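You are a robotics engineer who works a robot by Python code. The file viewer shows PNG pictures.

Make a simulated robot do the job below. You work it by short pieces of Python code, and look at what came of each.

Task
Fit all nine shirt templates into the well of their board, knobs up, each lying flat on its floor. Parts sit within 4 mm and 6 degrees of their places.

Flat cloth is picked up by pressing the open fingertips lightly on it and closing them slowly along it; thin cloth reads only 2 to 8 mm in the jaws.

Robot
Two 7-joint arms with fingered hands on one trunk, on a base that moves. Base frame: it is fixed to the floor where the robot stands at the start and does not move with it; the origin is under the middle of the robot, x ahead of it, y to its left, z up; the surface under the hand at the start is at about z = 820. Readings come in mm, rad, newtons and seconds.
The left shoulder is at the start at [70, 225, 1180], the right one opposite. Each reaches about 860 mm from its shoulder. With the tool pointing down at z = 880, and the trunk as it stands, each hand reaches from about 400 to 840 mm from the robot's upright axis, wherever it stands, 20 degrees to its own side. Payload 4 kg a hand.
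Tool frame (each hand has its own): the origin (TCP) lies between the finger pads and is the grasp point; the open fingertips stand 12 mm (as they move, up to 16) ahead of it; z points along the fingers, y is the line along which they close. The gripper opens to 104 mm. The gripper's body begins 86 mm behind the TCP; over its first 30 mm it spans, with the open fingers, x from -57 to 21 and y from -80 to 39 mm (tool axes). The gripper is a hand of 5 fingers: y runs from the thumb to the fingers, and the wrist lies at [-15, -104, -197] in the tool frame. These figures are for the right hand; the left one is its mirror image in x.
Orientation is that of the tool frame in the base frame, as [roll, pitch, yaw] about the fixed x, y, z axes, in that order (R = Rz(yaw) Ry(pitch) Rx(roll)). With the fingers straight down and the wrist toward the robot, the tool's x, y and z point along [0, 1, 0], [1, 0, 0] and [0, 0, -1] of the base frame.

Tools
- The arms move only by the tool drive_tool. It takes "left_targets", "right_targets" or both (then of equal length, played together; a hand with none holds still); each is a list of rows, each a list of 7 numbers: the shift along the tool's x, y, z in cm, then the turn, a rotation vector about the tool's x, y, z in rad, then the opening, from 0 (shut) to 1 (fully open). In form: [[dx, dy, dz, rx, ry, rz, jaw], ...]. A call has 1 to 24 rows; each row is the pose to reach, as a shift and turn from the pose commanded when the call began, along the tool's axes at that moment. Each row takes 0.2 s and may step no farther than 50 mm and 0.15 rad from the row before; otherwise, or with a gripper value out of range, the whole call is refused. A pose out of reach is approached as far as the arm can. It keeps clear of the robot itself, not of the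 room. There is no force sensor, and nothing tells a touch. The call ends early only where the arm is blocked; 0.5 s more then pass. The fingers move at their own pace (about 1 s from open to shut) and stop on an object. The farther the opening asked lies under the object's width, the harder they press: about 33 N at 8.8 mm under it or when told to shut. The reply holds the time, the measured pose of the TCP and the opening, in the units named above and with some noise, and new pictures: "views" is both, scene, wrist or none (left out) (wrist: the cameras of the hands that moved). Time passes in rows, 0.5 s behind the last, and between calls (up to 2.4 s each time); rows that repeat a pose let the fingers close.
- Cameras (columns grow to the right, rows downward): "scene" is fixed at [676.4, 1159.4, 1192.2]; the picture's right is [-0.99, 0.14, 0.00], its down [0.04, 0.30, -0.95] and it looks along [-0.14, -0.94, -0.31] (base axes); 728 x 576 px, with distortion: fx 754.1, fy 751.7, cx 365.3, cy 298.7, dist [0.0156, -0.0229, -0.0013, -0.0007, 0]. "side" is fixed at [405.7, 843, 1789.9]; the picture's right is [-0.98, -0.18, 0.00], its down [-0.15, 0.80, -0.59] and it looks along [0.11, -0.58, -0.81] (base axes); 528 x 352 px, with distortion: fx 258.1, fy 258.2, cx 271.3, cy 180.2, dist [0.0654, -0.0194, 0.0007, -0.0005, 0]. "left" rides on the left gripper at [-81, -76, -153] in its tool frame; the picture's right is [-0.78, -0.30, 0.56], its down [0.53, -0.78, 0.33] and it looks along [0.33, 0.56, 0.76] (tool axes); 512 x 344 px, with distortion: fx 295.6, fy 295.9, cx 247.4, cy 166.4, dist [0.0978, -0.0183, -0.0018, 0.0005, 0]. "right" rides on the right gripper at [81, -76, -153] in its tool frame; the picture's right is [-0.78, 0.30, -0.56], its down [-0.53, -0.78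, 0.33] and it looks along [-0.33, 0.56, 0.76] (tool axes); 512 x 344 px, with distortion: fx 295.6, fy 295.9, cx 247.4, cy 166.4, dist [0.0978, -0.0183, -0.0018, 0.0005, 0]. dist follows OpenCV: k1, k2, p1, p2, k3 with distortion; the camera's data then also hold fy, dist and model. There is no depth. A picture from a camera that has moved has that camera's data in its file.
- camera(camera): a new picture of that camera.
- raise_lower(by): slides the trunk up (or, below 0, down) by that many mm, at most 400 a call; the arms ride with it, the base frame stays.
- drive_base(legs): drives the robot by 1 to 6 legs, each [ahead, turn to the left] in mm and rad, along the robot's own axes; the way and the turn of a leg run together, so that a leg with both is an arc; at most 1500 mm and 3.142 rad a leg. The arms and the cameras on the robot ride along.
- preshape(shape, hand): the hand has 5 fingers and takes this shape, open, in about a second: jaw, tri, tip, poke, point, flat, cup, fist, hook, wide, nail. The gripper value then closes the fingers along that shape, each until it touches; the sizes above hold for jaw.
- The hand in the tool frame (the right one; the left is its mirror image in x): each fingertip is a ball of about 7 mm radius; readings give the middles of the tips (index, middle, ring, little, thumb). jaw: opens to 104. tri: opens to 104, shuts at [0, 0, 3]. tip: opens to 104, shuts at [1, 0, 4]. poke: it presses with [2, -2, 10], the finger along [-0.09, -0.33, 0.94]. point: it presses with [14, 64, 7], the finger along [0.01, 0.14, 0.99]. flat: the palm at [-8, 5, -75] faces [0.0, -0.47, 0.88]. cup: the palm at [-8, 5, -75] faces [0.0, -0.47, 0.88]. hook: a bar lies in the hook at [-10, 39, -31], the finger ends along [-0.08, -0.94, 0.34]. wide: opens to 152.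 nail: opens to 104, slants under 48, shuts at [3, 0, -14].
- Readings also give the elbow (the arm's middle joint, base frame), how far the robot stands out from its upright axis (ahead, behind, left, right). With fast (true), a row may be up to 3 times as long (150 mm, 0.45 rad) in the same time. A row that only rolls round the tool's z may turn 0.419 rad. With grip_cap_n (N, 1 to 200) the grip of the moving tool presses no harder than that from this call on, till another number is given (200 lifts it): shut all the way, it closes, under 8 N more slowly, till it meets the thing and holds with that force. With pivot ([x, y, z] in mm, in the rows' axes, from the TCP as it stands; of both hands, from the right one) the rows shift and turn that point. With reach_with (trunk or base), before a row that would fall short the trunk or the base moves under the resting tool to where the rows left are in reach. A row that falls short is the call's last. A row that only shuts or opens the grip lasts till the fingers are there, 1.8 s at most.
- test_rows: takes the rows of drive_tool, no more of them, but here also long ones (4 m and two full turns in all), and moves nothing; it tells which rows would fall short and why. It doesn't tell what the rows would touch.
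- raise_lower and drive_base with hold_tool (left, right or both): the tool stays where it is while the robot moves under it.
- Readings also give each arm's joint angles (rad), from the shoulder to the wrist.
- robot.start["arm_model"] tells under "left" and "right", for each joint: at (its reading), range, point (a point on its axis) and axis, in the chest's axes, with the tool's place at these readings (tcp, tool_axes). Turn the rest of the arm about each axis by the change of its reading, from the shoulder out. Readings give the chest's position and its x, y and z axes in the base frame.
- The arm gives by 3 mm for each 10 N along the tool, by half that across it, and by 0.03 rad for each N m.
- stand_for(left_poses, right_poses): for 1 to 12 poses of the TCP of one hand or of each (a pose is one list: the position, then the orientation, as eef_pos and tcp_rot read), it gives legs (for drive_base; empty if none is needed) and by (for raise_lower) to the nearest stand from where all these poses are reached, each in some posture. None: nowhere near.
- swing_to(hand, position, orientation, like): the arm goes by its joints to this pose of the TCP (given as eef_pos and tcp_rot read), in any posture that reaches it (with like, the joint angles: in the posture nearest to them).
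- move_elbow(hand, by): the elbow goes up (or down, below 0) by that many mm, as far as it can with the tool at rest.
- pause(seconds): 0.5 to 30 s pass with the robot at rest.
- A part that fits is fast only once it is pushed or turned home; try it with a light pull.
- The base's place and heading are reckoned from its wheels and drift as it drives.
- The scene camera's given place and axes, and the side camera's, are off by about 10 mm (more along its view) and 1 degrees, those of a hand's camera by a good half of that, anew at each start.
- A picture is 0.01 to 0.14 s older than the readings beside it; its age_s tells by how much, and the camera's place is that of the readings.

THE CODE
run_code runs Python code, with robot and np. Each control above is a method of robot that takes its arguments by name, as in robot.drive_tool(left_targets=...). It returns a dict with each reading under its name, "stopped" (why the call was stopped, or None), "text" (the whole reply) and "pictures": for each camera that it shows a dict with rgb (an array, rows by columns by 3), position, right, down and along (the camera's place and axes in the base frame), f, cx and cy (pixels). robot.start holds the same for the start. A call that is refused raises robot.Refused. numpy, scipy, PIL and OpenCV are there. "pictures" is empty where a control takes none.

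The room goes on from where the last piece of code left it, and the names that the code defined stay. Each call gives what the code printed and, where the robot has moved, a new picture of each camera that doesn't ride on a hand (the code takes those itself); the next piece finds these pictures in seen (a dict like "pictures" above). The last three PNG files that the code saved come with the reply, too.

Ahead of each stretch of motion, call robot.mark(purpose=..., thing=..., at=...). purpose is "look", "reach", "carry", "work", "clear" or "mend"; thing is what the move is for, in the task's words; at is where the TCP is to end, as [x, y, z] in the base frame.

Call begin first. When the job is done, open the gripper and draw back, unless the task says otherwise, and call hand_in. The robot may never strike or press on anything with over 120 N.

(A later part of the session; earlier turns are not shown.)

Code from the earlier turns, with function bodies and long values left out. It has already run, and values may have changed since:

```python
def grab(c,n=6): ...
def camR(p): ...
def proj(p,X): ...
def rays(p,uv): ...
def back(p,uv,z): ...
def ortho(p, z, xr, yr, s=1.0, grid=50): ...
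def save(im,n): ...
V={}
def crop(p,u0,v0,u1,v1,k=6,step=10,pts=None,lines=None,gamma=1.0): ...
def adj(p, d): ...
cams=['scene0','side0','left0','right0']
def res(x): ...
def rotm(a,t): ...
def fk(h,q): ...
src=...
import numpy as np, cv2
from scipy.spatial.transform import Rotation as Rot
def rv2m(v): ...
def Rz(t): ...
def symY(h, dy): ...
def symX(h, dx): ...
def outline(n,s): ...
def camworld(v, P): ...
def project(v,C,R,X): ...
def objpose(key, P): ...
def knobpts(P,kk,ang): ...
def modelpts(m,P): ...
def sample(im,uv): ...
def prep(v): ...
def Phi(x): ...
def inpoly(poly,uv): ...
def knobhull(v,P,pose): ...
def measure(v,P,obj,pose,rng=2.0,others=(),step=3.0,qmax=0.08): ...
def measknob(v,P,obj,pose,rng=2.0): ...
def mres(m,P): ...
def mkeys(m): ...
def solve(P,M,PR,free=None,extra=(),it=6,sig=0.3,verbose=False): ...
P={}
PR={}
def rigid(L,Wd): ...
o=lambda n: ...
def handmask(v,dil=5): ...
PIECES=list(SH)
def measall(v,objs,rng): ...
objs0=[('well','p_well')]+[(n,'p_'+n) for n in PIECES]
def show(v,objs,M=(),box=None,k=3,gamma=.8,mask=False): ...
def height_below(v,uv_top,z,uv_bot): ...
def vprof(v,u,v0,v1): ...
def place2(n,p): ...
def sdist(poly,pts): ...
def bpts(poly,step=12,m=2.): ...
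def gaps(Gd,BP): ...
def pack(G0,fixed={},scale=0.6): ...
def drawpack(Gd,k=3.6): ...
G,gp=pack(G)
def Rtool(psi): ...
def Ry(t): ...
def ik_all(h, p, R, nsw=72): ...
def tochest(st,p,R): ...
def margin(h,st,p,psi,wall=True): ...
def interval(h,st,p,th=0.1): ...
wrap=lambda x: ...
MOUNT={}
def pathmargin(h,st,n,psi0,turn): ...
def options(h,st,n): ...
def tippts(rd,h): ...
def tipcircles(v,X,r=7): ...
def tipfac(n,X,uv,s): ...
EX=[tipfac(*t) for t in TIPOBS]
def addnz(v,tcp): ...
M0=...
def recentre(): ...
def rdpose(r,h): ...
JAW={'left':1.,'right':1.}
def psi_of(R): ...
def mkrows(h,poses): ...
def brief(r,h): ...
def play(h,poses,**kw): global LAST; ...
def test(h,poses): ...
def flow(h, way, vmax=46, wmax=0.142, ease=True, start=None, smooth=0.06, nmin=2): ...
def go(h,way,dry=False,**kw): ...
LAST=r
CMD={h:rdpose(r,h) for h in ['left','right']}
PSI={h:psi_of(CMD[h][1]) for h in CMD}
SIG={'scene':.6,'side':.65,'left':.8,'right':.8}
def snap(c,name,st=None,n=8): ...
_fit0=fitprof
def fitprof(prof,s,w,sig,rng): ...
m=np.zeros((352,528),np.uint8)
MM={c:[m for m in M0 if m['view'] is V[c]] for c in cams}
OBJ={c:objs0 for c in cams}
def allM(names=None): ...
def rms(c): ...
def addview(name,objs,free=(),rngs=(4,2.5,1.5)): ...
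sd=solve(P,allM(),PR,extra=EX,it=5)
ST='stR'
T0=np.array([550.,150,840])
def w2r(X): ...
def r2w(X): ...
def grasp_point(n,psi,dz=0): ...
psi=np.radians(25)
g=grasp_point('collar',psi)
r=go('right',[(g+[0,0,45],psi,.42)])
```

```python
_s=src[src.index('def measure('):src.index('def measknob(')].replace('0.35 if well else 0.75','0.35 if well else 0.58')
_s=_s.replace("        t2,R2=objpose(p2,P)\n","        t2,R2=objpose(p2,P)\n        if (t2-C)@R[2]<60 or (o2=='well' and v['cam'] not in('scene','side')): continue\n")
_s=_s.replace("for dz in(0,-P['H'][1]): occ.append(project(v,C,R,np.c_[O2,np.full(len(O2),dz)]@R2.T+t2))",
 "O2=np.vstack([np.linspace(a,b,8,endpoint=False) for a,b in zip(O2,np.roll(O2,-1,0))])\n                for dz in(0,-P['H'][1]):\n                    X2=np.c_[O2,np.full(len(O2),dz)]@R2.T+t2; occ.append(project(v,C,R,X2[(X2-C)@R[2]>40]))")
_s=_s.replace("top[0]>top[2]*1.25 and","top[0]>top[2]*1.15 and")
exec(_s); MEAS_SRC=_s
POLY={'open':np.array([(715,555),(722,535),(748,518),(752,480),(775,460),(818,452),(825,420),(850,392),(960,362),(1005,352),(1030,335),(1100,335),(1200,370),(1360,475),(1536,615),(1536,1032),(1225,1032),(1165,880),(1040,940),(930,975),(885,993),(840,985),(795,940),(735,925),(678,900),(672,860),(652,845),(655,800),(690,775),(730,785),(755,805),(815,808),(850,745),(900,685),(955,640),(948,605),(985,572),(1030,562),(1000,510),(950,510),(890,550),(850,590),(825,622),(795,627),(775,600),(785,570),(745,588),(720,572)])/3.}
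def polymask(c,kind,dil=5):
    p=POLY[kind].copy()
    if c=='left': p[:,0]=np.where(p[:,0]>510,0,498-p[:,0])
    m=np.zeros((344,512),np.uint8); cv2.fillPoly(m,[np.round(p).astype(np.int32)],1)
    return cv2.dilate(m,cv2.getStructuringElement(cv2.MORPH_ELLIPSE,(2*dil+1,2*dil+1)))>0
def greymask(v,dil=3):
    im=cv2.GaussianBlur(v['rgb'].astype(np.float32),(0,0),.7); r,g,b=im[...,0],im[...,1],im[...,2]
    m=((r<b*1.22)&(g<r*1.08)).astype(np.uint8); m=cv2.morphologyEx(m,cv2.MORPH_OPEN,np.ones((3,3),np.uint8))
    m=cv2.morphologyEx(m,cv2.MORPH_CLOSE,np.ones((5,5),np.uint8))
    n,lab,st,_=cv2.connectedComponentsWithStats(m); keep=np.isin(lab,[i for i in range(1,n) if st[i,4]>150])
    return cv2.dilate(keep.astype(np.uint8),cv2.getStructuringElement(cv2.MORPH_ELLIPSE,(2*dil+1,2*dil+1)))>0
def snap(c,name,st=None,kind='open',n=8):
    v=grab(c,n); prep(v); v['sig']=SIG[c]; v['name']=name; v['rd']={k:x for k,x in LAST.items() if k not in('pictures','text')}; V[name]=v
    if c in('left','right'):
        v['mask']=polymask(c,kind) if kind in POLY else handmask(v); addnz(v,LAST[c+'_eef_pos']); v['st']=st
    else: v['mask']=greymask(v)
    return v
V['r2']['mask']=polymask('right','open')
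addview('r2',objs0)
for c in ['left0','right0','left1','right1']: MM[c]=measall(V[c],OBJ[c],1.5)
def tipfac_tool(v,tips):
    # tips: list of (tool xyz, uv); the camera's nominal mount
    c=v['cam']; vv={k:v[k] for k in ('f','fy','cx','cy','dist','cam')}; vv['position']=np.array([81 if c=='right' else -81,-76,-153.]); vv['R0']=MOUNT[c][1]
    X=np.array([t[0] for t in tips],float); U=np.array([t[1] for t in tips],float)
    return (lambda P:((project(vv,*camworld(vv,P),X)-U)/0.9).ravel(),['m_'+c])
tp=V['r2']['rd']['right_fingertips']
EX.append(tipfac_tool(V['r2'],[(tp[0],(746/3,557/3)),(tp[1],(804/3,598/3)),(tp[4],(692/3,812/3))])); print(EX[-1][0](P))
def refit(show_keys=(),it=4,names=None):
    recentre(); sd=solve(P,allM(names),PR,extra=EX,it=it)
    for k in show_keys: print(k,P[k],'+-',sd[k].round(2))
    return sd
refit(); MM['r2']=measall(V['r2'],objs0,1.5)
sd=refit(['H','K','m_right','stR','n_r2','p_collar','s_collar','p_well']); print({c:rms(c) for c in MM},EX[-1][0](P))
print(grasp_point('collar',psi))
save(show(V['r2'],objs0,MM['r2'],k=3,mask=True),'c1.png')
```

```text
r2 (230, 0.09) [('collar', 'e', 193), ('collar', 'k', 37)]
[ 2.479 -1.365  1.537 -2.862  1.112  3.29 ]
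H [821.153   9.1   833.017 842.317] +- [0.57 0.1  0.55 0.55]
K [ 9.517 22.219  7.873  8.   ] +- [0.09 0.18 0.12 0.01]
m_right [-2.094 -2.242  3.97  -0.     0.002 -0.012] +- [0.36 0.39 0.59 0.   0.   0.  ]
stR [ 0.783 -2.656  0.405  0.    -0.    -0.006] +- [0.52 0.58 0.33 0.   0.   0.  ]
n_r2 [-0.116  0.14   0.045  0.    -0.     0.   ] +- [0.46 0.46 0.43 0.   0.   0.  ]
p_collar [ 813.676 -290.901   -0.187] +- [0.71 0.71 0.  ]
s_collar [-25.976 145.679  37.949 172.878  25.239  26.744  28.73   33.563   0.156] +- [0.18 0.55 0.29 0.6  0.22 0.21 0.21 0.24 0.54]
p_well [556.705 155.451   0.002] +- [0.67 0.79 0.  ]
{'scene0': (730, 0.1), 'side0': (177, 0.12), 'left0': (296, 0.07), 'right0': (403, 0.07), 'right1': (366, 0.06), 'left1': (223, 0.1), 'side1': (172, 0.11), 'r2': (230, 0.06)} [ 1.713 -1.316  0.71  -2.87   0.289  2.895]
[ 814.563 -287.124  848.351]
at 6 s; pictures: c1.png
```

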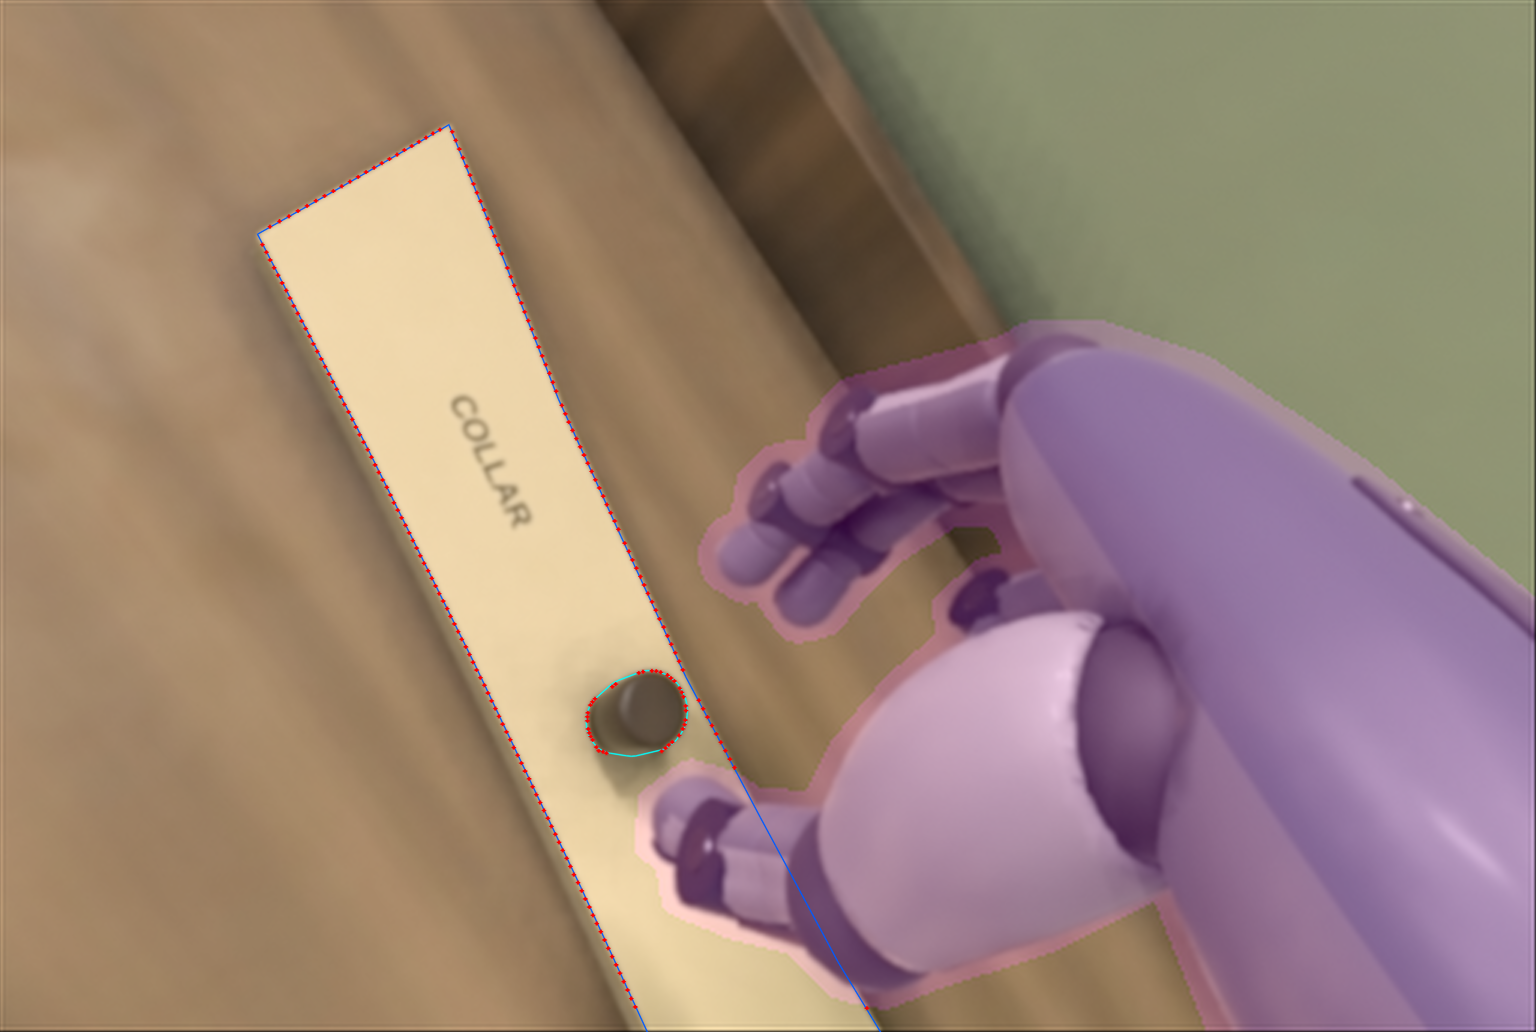

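```python
def actual(v):
    h=v['cam']; p,R=rdpose(v['rd'],h); e=P[v['nz']]; s=P[v['st']]
    return T0+rv2m(s[3:])@(p+e[:3]-T0)+s[:3], rv2m(s[3:])@rv2m(e[3:])@R
def aswp(h,p,R,jaw):
    ps=psi_of(R); ps+=2*np.pi*round((PSI[h]-ps)/2/np.pi)
    return (np.array(p),ps,jaw,Rot.from_matrix(R@Rtool(ps).T).as_rotvec())
def servo(h,v,pt,Rt,jaw):
    pa,Ra=actual(v); S=rv2m(P[v['st']][3:]); pc,Rc=CMD[h]
    return aswp(h,pc+S.T@(pt-pa),S.T@Rt@Ra.T@S@Rc,jaw)
def grasp(h,n,v,cap=15,dz=0):
    pa,Ra=actual(v); Rt=Rtool(psi_of(Ra)); k=np.r_[P['p_'+n][:2],P['H'][0]+P['H'][1]+18.5+dz]-Rt@np.array([-0.4 if h=='right' else 0.4,0.9,0])
    w=servo(h,v,k,Rt,JAW[h]); print('shift',(k-pa).round(1))
    poses,ps=flow(h,[w],vmax=22); poses.append((poses[-1][0],poses[-1][1],0.))
    assert test(h,poses)
    r=play(h,poses,grip_cap_n=cap); PSI[h]=ps; print(r[h+'_fingertips']); return r
r=grasp('right','collar',V['r2'])
v=snap('right','r3',ST,'hold'); save(crop(v,0,0,512,344,3,0),'c1.png')
```

```text
shift [  2.1  -0.6 -46.4]
every row is in reach
right t 8.7 stop None pos [ 815.6 -286.7  847.8] psi 25.05 w 11.1 | meas-cmd [-0.6 -0.2  0.6] [-0.7 -0.5  0.9] | q [0.948, 1.121, -0.976, 0.817, 1.628, -0.803, -0.442] elbow [419.2, -360.7, 1095.7] chest z 1180.5
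[[8.3, 11.3, 3.7], [-8.7, 12.0, 4.1], [-25.6, -6.8, -54.9], [-37.3, -8.0, -61.9], [-0.1, -16.1, 3.7]]
at 9 s; pictures: scene, side, c1.png
```

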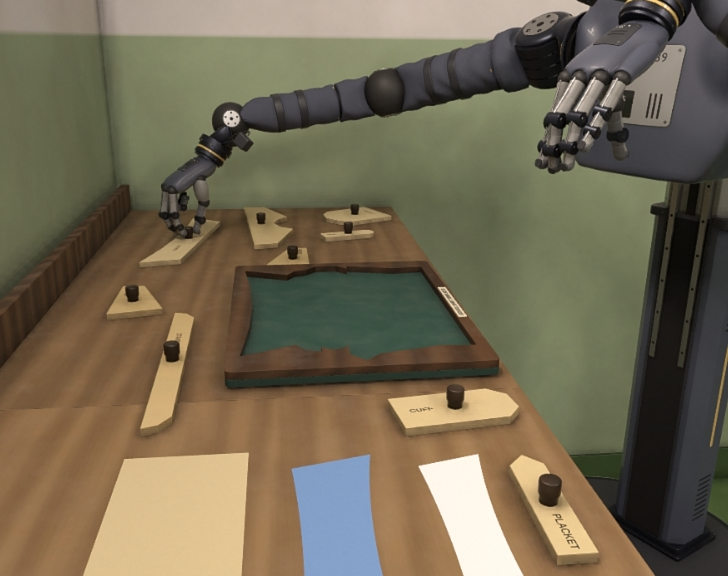

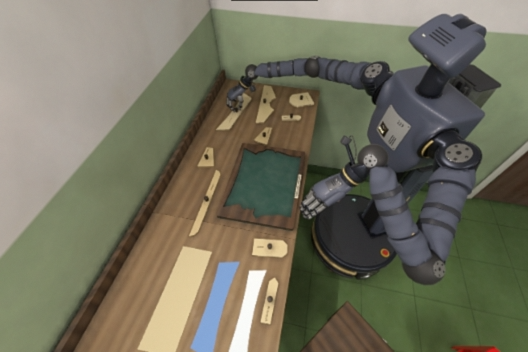

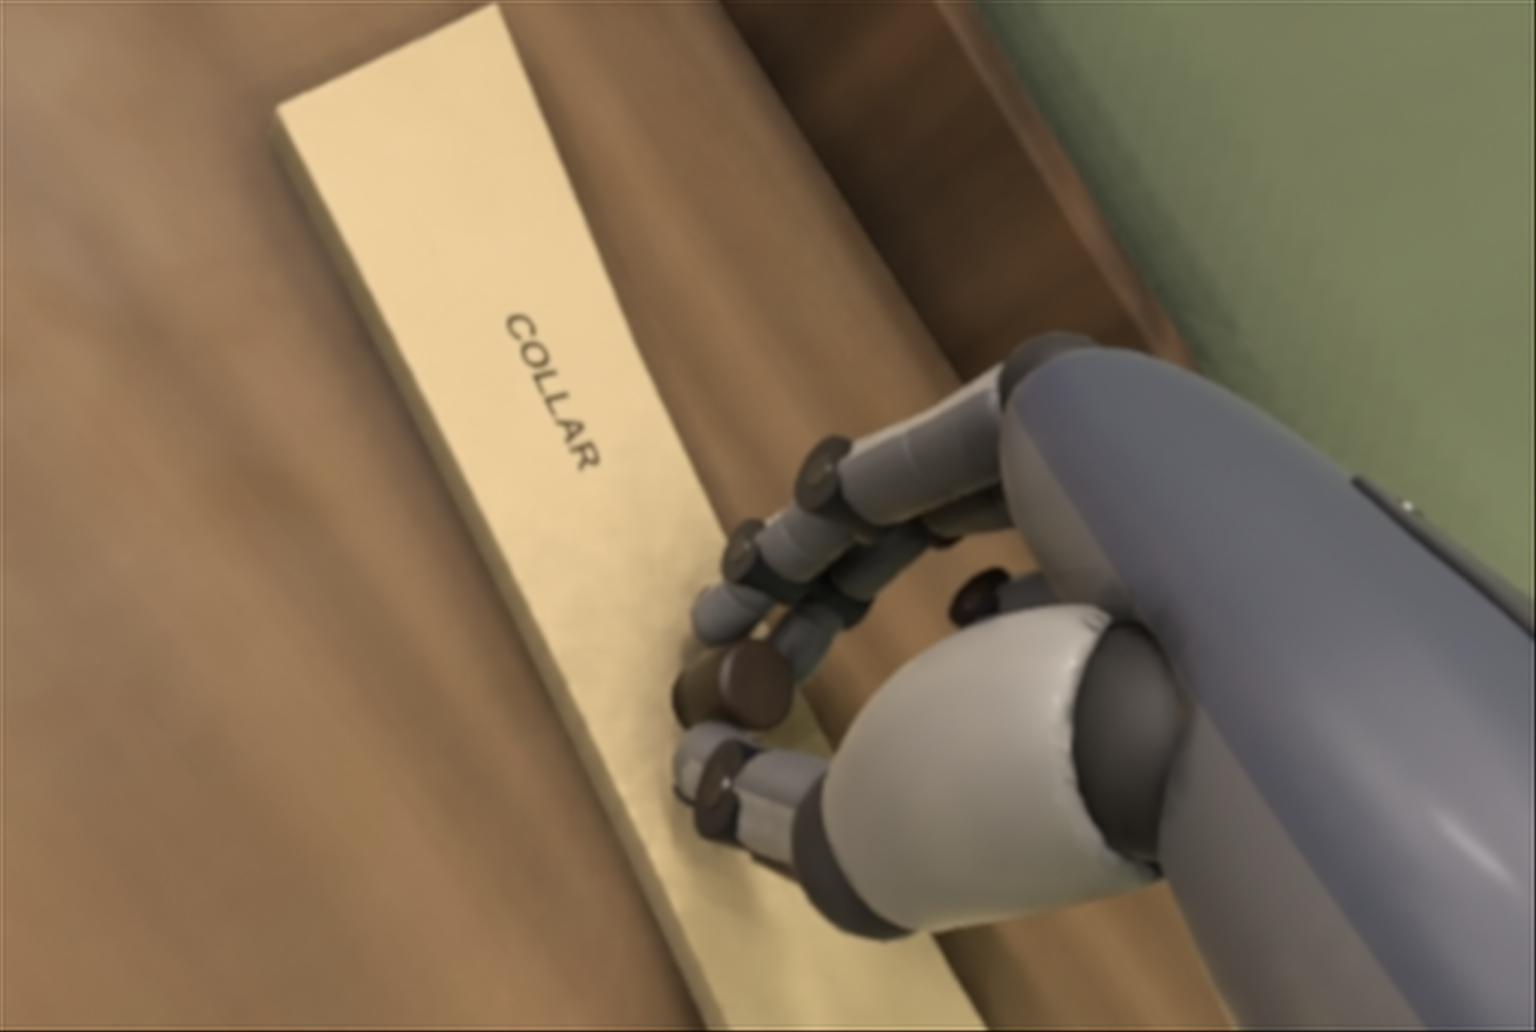

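```python
POLY['hold']=np.array([(692,620),(700,592),(722,578),(725,540),(745,520),(795,505),(800,465),(830,435),(850,438),(1000,362),(1030,335),(1100,335),(1200,370),(1360,475),(1536,615),(1536,1032),(1225,1032),(1165,880),(1040,910),(920,932),(885,942),(835,925),(795,880),(735,845),(697,828),(675,795),(675,750),(700,722),(750,728),(790,750),(830,755),(870,690),(950,625),(948,600),(985,568),(1035,568),(1005,530),(930,548),(870,605),(835,650),(800,682),(780,640),(735,645),(705,642)])/3.
V['r3']['mask']=polymask('right','hold')
STATE={n:'p_'+n for n in PIECES}
def objs_now(): return [('well','p_well')]+[(n,STATE[n]) for n in PIECES]
def setfree(n,key,t,R,sd=(5,5,5,.05,.05,.05)):
    yaw=np.arctan2(R[1,0],R[0,0]); rv=Rot.from_matrix(R@Rz(yaw).T).as_rotvec()
    P[key]=np.r_[t,rv[:2],yaw]; PR[key]=(P[key].copy(),sd); STATE[n]=key
def inhand(v,key):
    pa,Ra=actual(v); t,R=objpose(key,P); return Ra.T@(t-pa),Ra.T@R
def fitviews(names,free,rngs=(5,3,1.5),it=4):
    objs=objs_now(); fr=set(free)|{V[n].get('nz') for n in names}
    for rng in rngs:
        for n in names: OBJ[n]=objs; MM[n]=measall(V[n],objs,rng)
        sd=solve(P,allM(names),PR,free=lambda k:k in fr,it=it)
    for n in names: print(n,rms(n),[(m['obj'],m['kind'][0],len(m['e']),round(float(np.sqrt(np.mean(np.minimum(mres(m,P)**2,1)))),2)) for m in MM[n]])
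    for k in free: print(k,P[k][:3].round(2),(P[k][3:]*1000).round(1),'+-',sd[k][:3].round(2),(sd[k][3:]*1000).round(1))
    return sd
setfree('collar','h_collar0',*objpose('p_collar',P))
fitviews(['r3'],['h_collar0'])
IH=inhand(V['r3'],'h_collar0'); print(IH)
def regauge():
    global G
    G,gp=pack(G,fixed={})
    for n in G: print(n,G[n],{k[1]:(round(float(g.min()),1),round(float(np.median(g[g<3.5])),1)) for k,g in gp.items() if k[0]==n and g.min()<3})
regauge()
save(show(V['r3'],objs_now(),MM['r3'],k=3,mask=True),'c1.png')
```

```text
r3 (221, 0.09) [('collar', 'e', 206, 0.1), ('collar', 'k', 15, 0.25)]
h_collar0 [ 812.93 -290.87  830.64] [  -1.1   -2.3 -186.4] +- [0.53 0.51 0.58] [2.3 2.6 1.9]
(array([ 0.47 , -0.973, 17.556]), array([[-0.579,  0.815, -0.002],
       [ 0.815,  0.579,  0.003],
       [ 0.004,  0.   , -1.   ]]))
collar [662.623 155.618  -0.003] {'well': (0.8, 1.0), 'stand': (1.2, 1.3)}
stand [621.167 155.563  -0.002] {'well': (0.3, 1.0), 'collar': (1.2, 1.3), 'pocket': (0.3, 0.7), 'cuff': (2.5, 2.7), 'tab': (1.9, 2.3)}
yoke [441.701 156.934  -0.003] {'well': (0.7, 0.9), 'pocket': (-0.6, 1.2), 'facA': (2.2, 2.6), 'facB': (2.6, 2.8)}
pocket [545.06  154.115   0.007] {'stand': (0.2, 0.8), 'yoke': (-0.4, 1.5), 'cuff': (0.9, 1.3), 'placket': (1.6, 1.6), 'tab': (0.9, 1.0), 'facA': (0.6, 0.8), 'facB': (0.6, 0.7)}
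cuff [571.483  34.48   -0.004] {'well': (0.7, 0.9), 'stand': (2.5, 2.7), 'pocket': (0.8, 1.3), 'facB': (2.1, 2.2)}
placket [554.642 280.771   0.004] {'well': (0.9, 1.3), 'pocket': (1.6, 1.6), 'tab': (2.0, 2.1), 'facA': (2.0, 2.0)}
tab [588.975 265.224   0.007] {'well': (0.7, 1.3), 'stand': (1.9, 2.3), 'pocket': (0.9, 1.0), 'placket': (2.0, 2.1)}
facA [509.583 283.758   0.008] {'well': (0.6, 0.9), 'yoke': (2.2, 2.6), 'pocket': (0.5, 0.9), 'placket': (2.0, 2.0)}
facB [508.922  27.648  -0.011] {'well': (0.6, 0.9), 'yoke': (2.6, 2.8), 'pocket': (0.6, 0.8), 'cuff': (2.1, 2.2)}
at 9 s; pictures: c1.png
```

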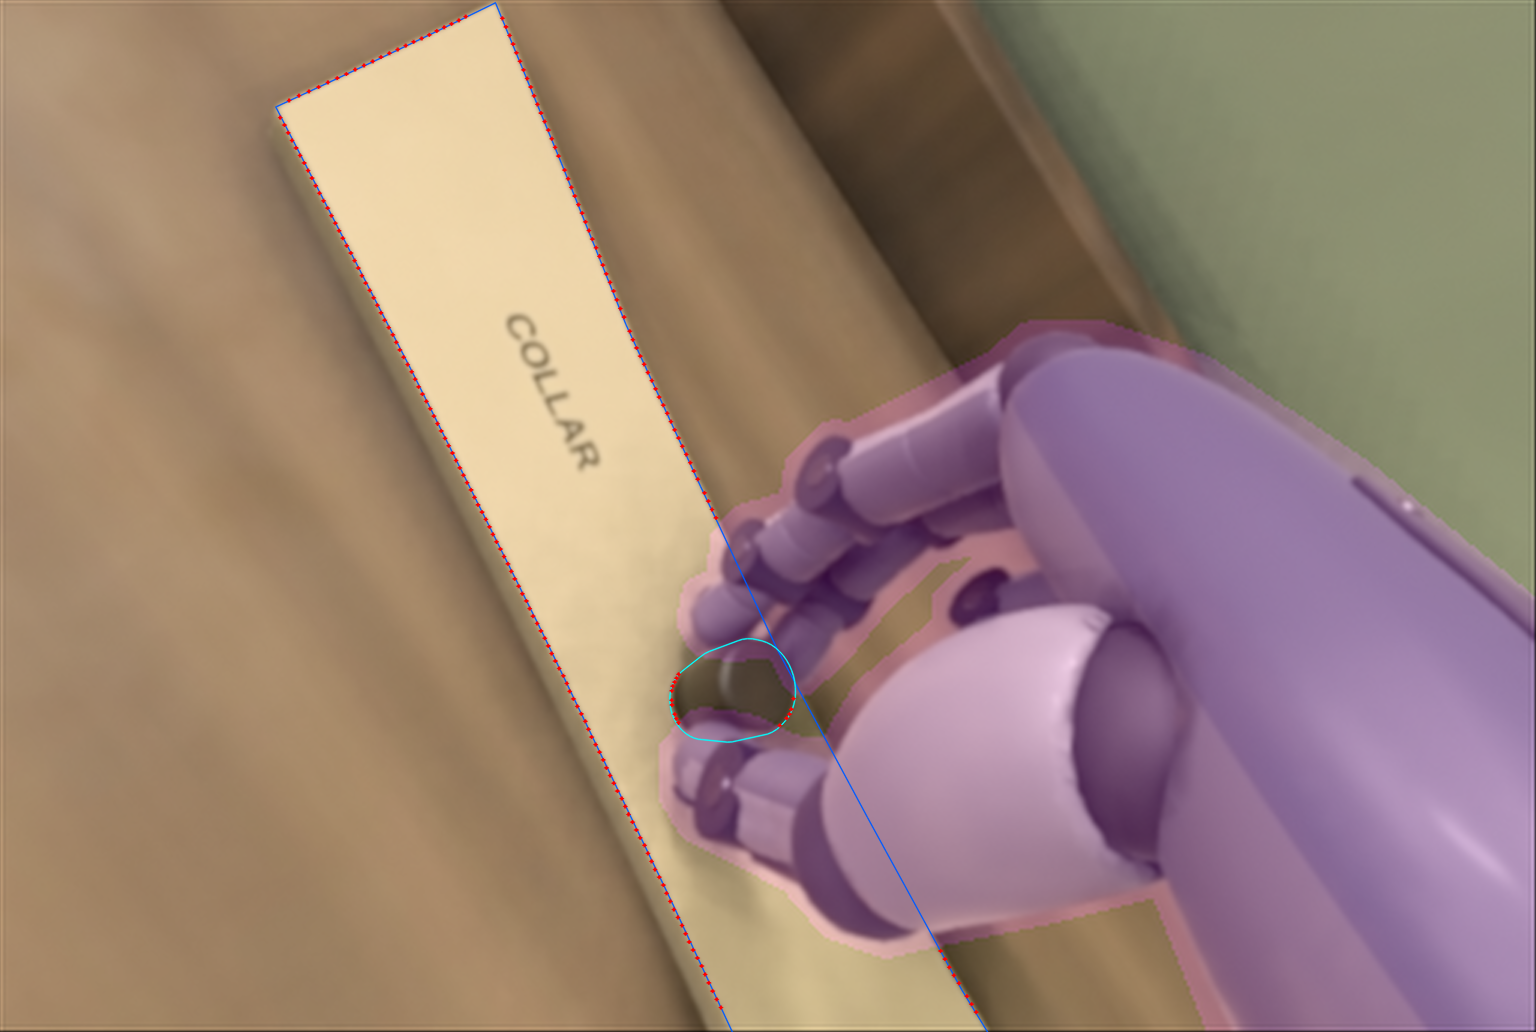

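```python
def tool_for(IH,g,ztop):
    Rp=Rz(g[2]); Rt=Rp@IH[1].T; return np.r_[g[:2],ztop]-Rt@IH[0],Rt
def w2rR(R): return rv2m(P[ST][3:]).T@R
def carry(h,n,IH,turn,clear=7,lift=50,via=None,dry=False,**kw):
    pt,Rt=tool_for(IH,G[n],P['H'][3]+P['H'][1]+clear); pr=w2r(pt); Rr=w2rR(Rt)
    ps=psi_of(Rr); ps+=2*np.pi*round((PSI[h]+turn-ps)/2/np.pi); tl=Rot.from_matrix(Rr@Rtool(ps).T).as_rotvec()
    p0=CMD[h][0]; z=p0[2]+lift; d=pr-p0; d[2]=0; u=d/np.linalg.norm(d)
    way=[(np.r_[p0[:2],z-12],PSI[h],0.)]
    way+=via(p0,pr,PSI[h],ps,z) if via else [(np.r_[(p0+u*30)[:2],z],PSI[h]+(ps-PSI[h])*.04,0.),(np.r_[(pr-u*25)[:2],z+5],ps-(ps-PSI[h])*.02,0.,tl)]
    way+=[(pr+[0,0,14],ps,0.,tl),(pr,ps,0.,tl)]
    robot.mark(purpose='carry',thing=NAME[n],at=(pr-[0,0,clear+9.3]).round().tolist())
    return go(h,way,dry=dry,**kw)
NAME={'collar':'collar template','stand':'stand template','yoke':'yoke template','pocket':'pocket template','cuff':'cuff template','placket':'placket template','tab':'tab template','facA':'left facing template','facB':'right facing template'}
def look_held(h,n,tag,IH,fixed=('scene','side'),rngs=(6,3,1.5)):
    v=snap(h,h[0]+tag,ST,'hold'); names=[v['name']]
    for c in fixed: names.append(snap(c,c+tag)['name'])
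    pa,Ra=actual(v); key='h_'+n+tag; setfree(n,key,pa+Ra@IH[0],Ra@IH[1])
    fitviews(names,[key],rngs); return names,key
def report(n,key):
    t,R=objpose(key,P); O=outline(n,P['s_'+n]); X=np.c_[O,np.zeros(len(O))]@R.T+t
    print('off target',(t[:2]-G[n][:2]).round(2),'yaw mrad',round(1000*wrap(P[key][-1]-G[n][2]),1),'bottom over floor',(X[:,2].min()-P['H'][1]-P['H'][2]).round(2),(X[:,2].max()-P['H'][1]-P['H'][2]).round(2))
def pics(names,box=(200,170,540,410)):
    save(show(V[names[0]],objs_now(),MM[names[0]],k=3),'c1.png')
    if len(names)>1: save(show(V[names[1]],objs_now(),MM[names[1]],box,k=4),'c2.png')
r=carry('right','collar',IH,np.radians(10))
if r:
    names,key=look_held('right','collar','4',IH); report('collar',key); print(inhand(V[names[0]],key)); print(P['n_r4']); pics(names)
```

```text
13 rows
every row is in reach
right t 11.8 stop None pos [662.3 158.6 875.1] psi 35.31 w 11.3 | meas-cmd [-0.5 -0.5 -0.5] [-0.7 -2.5 -4.7] | q [1.115, 0.614, -1.208, 1.473, 0.773, -1.114, 0.737] elbow [473.3, -205.0, 1065.1] chest z 1181.2
r4 (378, 0.12) [('well', 'e', 27, 0.29), ('collar', 'e', 203, 0.09), ('collar', 'k', 15, 0.25), ('stand', 'e', 93, 0.14), ('stand', 'k', 40, 0.23)]
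scene4 (621, 0.1) [('well', 'e', 95, 0.1), ('collar', 'e', 50, 0.11), ('collar', 'k', 10, 0.47), ('stand', 'e', 74, 0.07), ('stand', 'k', 25, 0.14), ('yoke', 'e', 4, 0.53), ('pocket', 'e', 27, 0.13), ('pocket', 'k', 13, 0.13), ('cuff', 'e', 76, 0.1), ('cuff', 'k', 28, 0.07), ('placket', 'e', 75, 0.08), ('placket', 'k', 39, 0.11), ('tab', 'e', 19, 0.17), ('tab', 'k', 15, 0.14), ('facA', 'e', 34, 0.11), ('facA', 'k', 22, 0.21), ('facB', 'e', 7, 0.05), ('facB', 'k', 8, 0.52)]
side4 (157, 0.12) [('well', 'e', 23, 0.15), ('collar', 'e', 27, 0.29), ('stand', 'e', 35, 0.11), ('yoke', 'e', 11, 0.09), ('pocket', 'e', 4, 0.15), ('cuff', 'e', 23, 0.1), ('placket', 'e', 21, 0.08), ('tab', 'e', 1, 0.49), ('facA', 'e', 11, 0.07), ('facB', 'e', 1, 0.04)]
h_collar4 [661.76 157.12 857.57] [ -3.1  13.4 -40.5] +- [0.1  0.11 0.13] [0.9 2.  0.8]
off target [-0.86  1.51] yaw mrad -37.8 bottom over floor 14.31 16.33
(array([ 3.87 ,  0.751, 16.535]), array([[-0.606,  0.795, -0.011],
       [ 0.795,  0.606,  0.017],
       [ 0.02 ,  0.002, -1.   ]]))
[ 0.147 -1.743 -1.387 -0.002 -0.     0.   ]
at 12 s; pictures: scene, side, c1.png, c2.png
```

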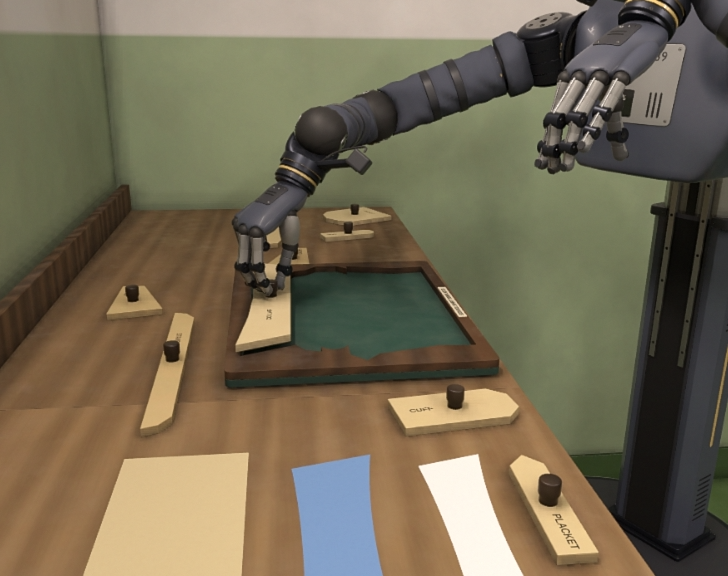

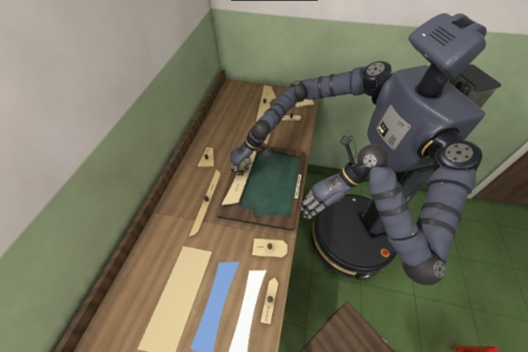

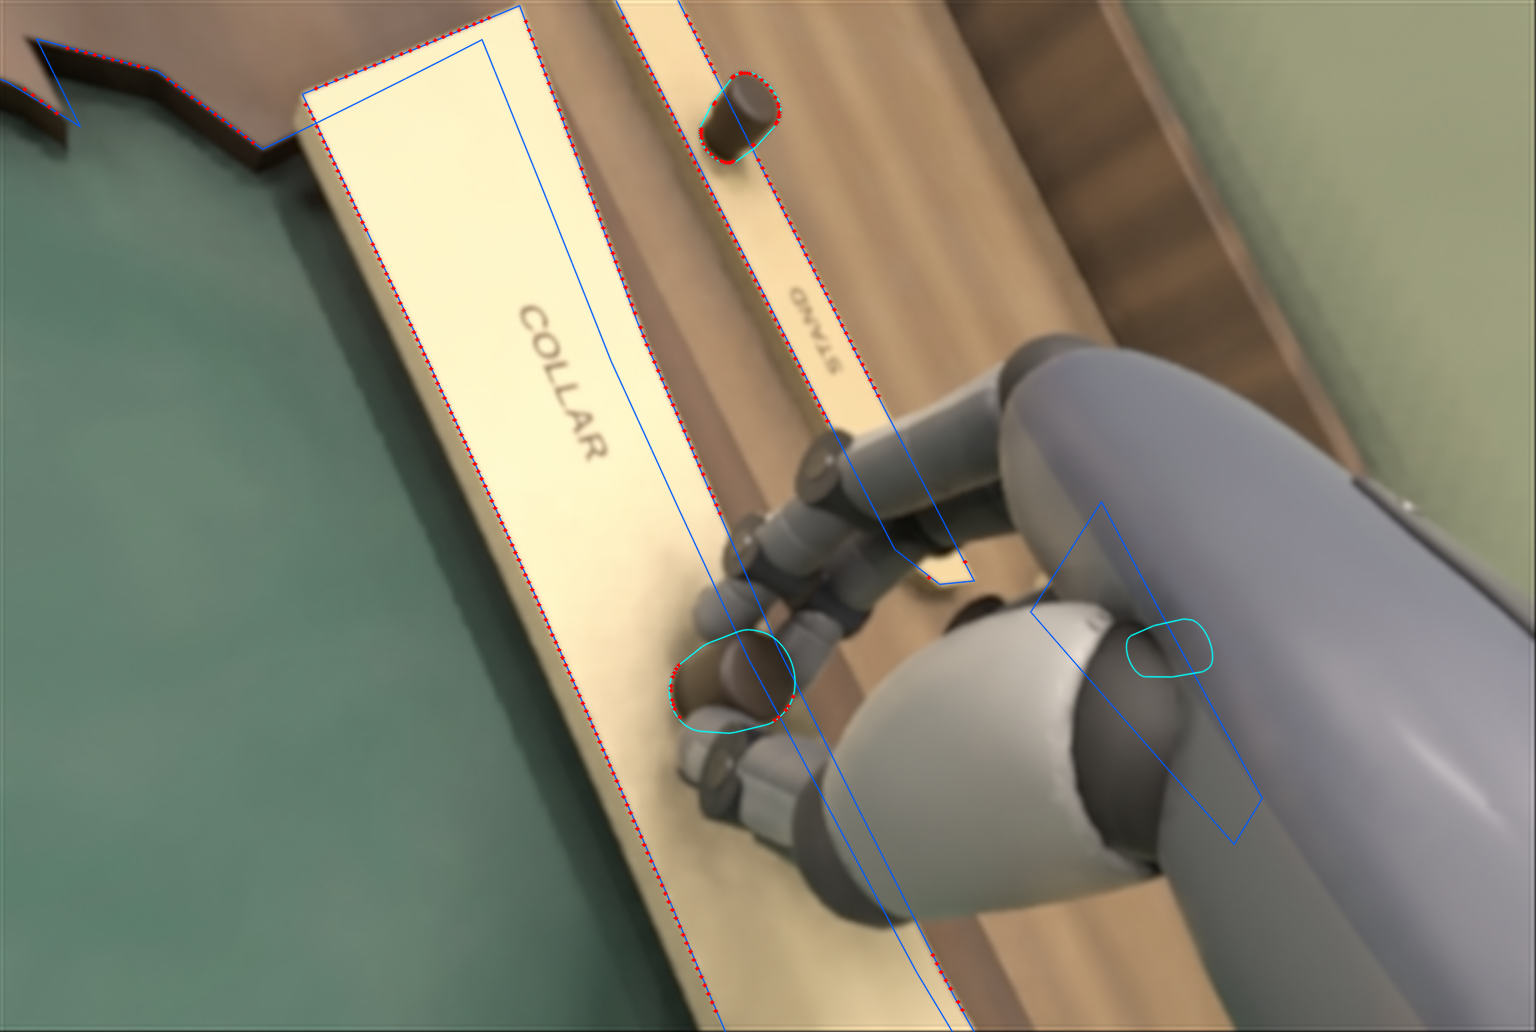

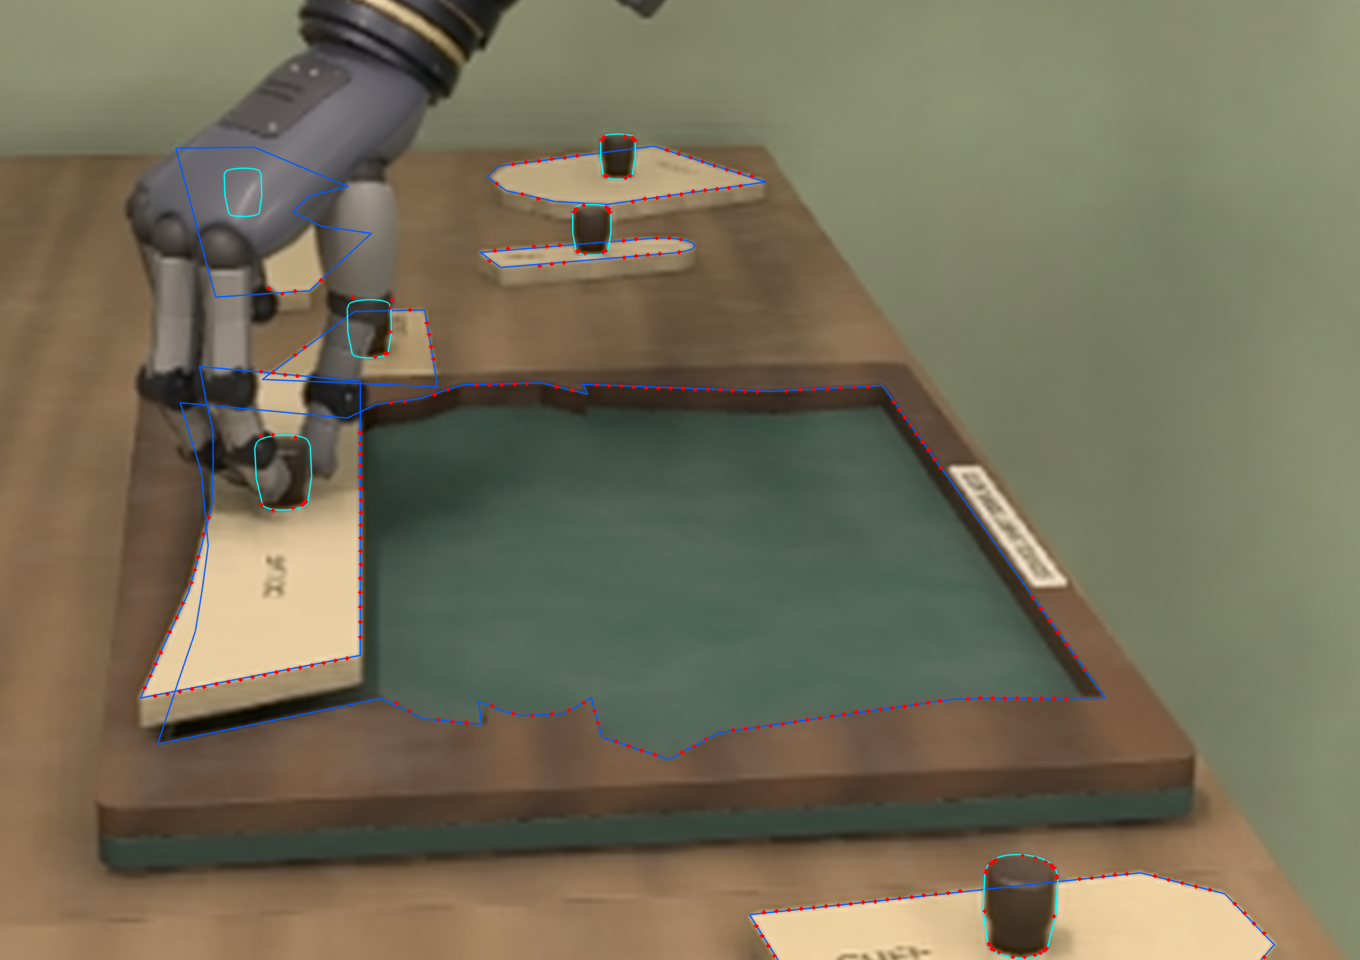

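```python
print(LAST['right_fingertips'])
def prune(name):
    if V[name]['cam'] in('scene','side'): MM[name]=[m for m in MM[name] if not m['pose'].startswith('p_')]
prune('scene4'); prune('side4')
vb=grab('right',8); d=vb['rgb']-V['r4']['rgb']; print(vb['position'],V['r4']['position'],np.abs(cv2.GaussianBlur(d,(0,0),1)).max())
sd=refit(['H','K','m_right','m_scene','stR','n_right0','n_right1','n_r2','n_r3','n_r4','h_collar0','h_collar4','s_collar','p_well']); print({c:rms(c) for c in MM}); print([f(P).round(1) for f,k in EX])
print(inhand(V['r3'],'h_collar0'),inhand(V['r4'],'h_collar4'))
save(np.hstack([crop(V['r3'],200,130,330,320,6,0,gamma=.6),crop(V['r4'],200,130,330,320,6,0,gamma=.6)]),'c1.png')
```

```text
[[9.0, 11.8, 3.0], [-8.9, 9.8, 4.1], [-25.2, -4.5, -65.7], [-36.7, -4.7, -70.7], [1.4, -12.1, 2.9]]
[ 552.4  183.2 1027.6] [ 552.4  183.2 1027.6] 5.2945123
H [821.002   9.1   832.903 842.203] +- [0.54 0.1  0.53 0.52]
K [ 9.526 22.246  7.898  8.   ] +- [0.08 0.15 0.1  0.01]
m_right [-2.049 -2.013  4.289  0.001  0.002 -0.012] +- [0.33 0.37 0.57 0.   0.   0.  ]
m_scene [ 7.916 -3.398  0.698 -0.017 -0.006 -0.012] +- [1.42 0.56 1.55 0.   0.   0.  ]
stR [ 0.71  -3.134  0.31  -0.001  0.    -0.006] +- [0.49 0.56 0.32 0.   0.   0.  ]
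n_right0 [ 0.19  -0.109  0.226  0.    -0.001 -0.   ] +- [0.41 0.44 0.43 0.   0.   0.  ]
n_right1 [ 0.178  0.1    0.431 -0.    -0.    -0.   ] +- [0.38 0.38 0.38 0.   0.   0.  ]
n_r2 [-0.049  0.559  0.317  0.    -0.     0.   ] +- [0.43 0.43 0.39 0.   0.   0.  ]
n_r3 [ 0.003  0.006 -0.     0.     0.    -0.   ] +- [0.5 0.5 0.5 0.  0.  0. ]
n_r4 [ 0.068 -1.014 -0.881 -0.001  0.     0.   ] +- [0.35 0.35 0.34 0.   0.   0.  ]
h_collar0 [ 813.359 -291.52   830.292   -0.002   -0.003   -0.186] +- [0.83 0.8  0.84 0.   0.   0.  ]
h_collar4 [662.082 157.28  857.441  -0.003   0.014  -0.04 ] +- [0.52 0.58 0.53 0.   0.   0.  ]
s_collar [-26.171 145.706  37.782 172.959  25.156  26.644  28.609  33.453   0.325] +- [0.14 0.46 0.21 0.51 0.19 0.16 0.16 0.18 0.4 ]
p_well [556.839 155.604   0.002] +- [0.65 0.77 0.  ]
{'scene0': (730, 0.1), 'side0': (177, 0.12), 'left0': (296, 0.07), 'right0': (403, 0.07), 'right1': (366, 0.05), 'left1': (223, 0.09), 'side1': (172, 0.11), 'r2': (230, 0.07), 'r3': (221, 0.1), 'r4': (378, 0.09), 'scene4': (60, 0.12), 'side4': (27, 0.18)}
[array([-1.7, -0.1]), array([-2. ,  0.1]), array([-1.3,  0.8]), array([ 0.7, -1.1]), array([ 1. , -0.9]), array([0.4, 0.1]), array([0.4, 0.2]), array([-0.6,  0.3]), array([ 0.3, -0.6]), array([ 0.2, -0.6]), array([-1.9,  0.3]), array([ 0.8, -0.1]), array([0.]), array([ 1.7, -1.5,  0.8, -3. ,  0.2,  2.9])]
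(array([ 0.101, -0.598, 18.16 ]), array([[-0.579,  0.815, -0.002],
       [ 0.815,  0.579,  0.003],
       [ 0.003, -0.   , -1.   ]])) (array([ 3.503,  1.064, 17.059]), array([[-0.606,  0.795, -0.011],
       [ 0.795,  0.606,  0.017],
       [ 0.02 ,  0.001, -1.   ]]))
at 12 s; pictures: c1.png
```

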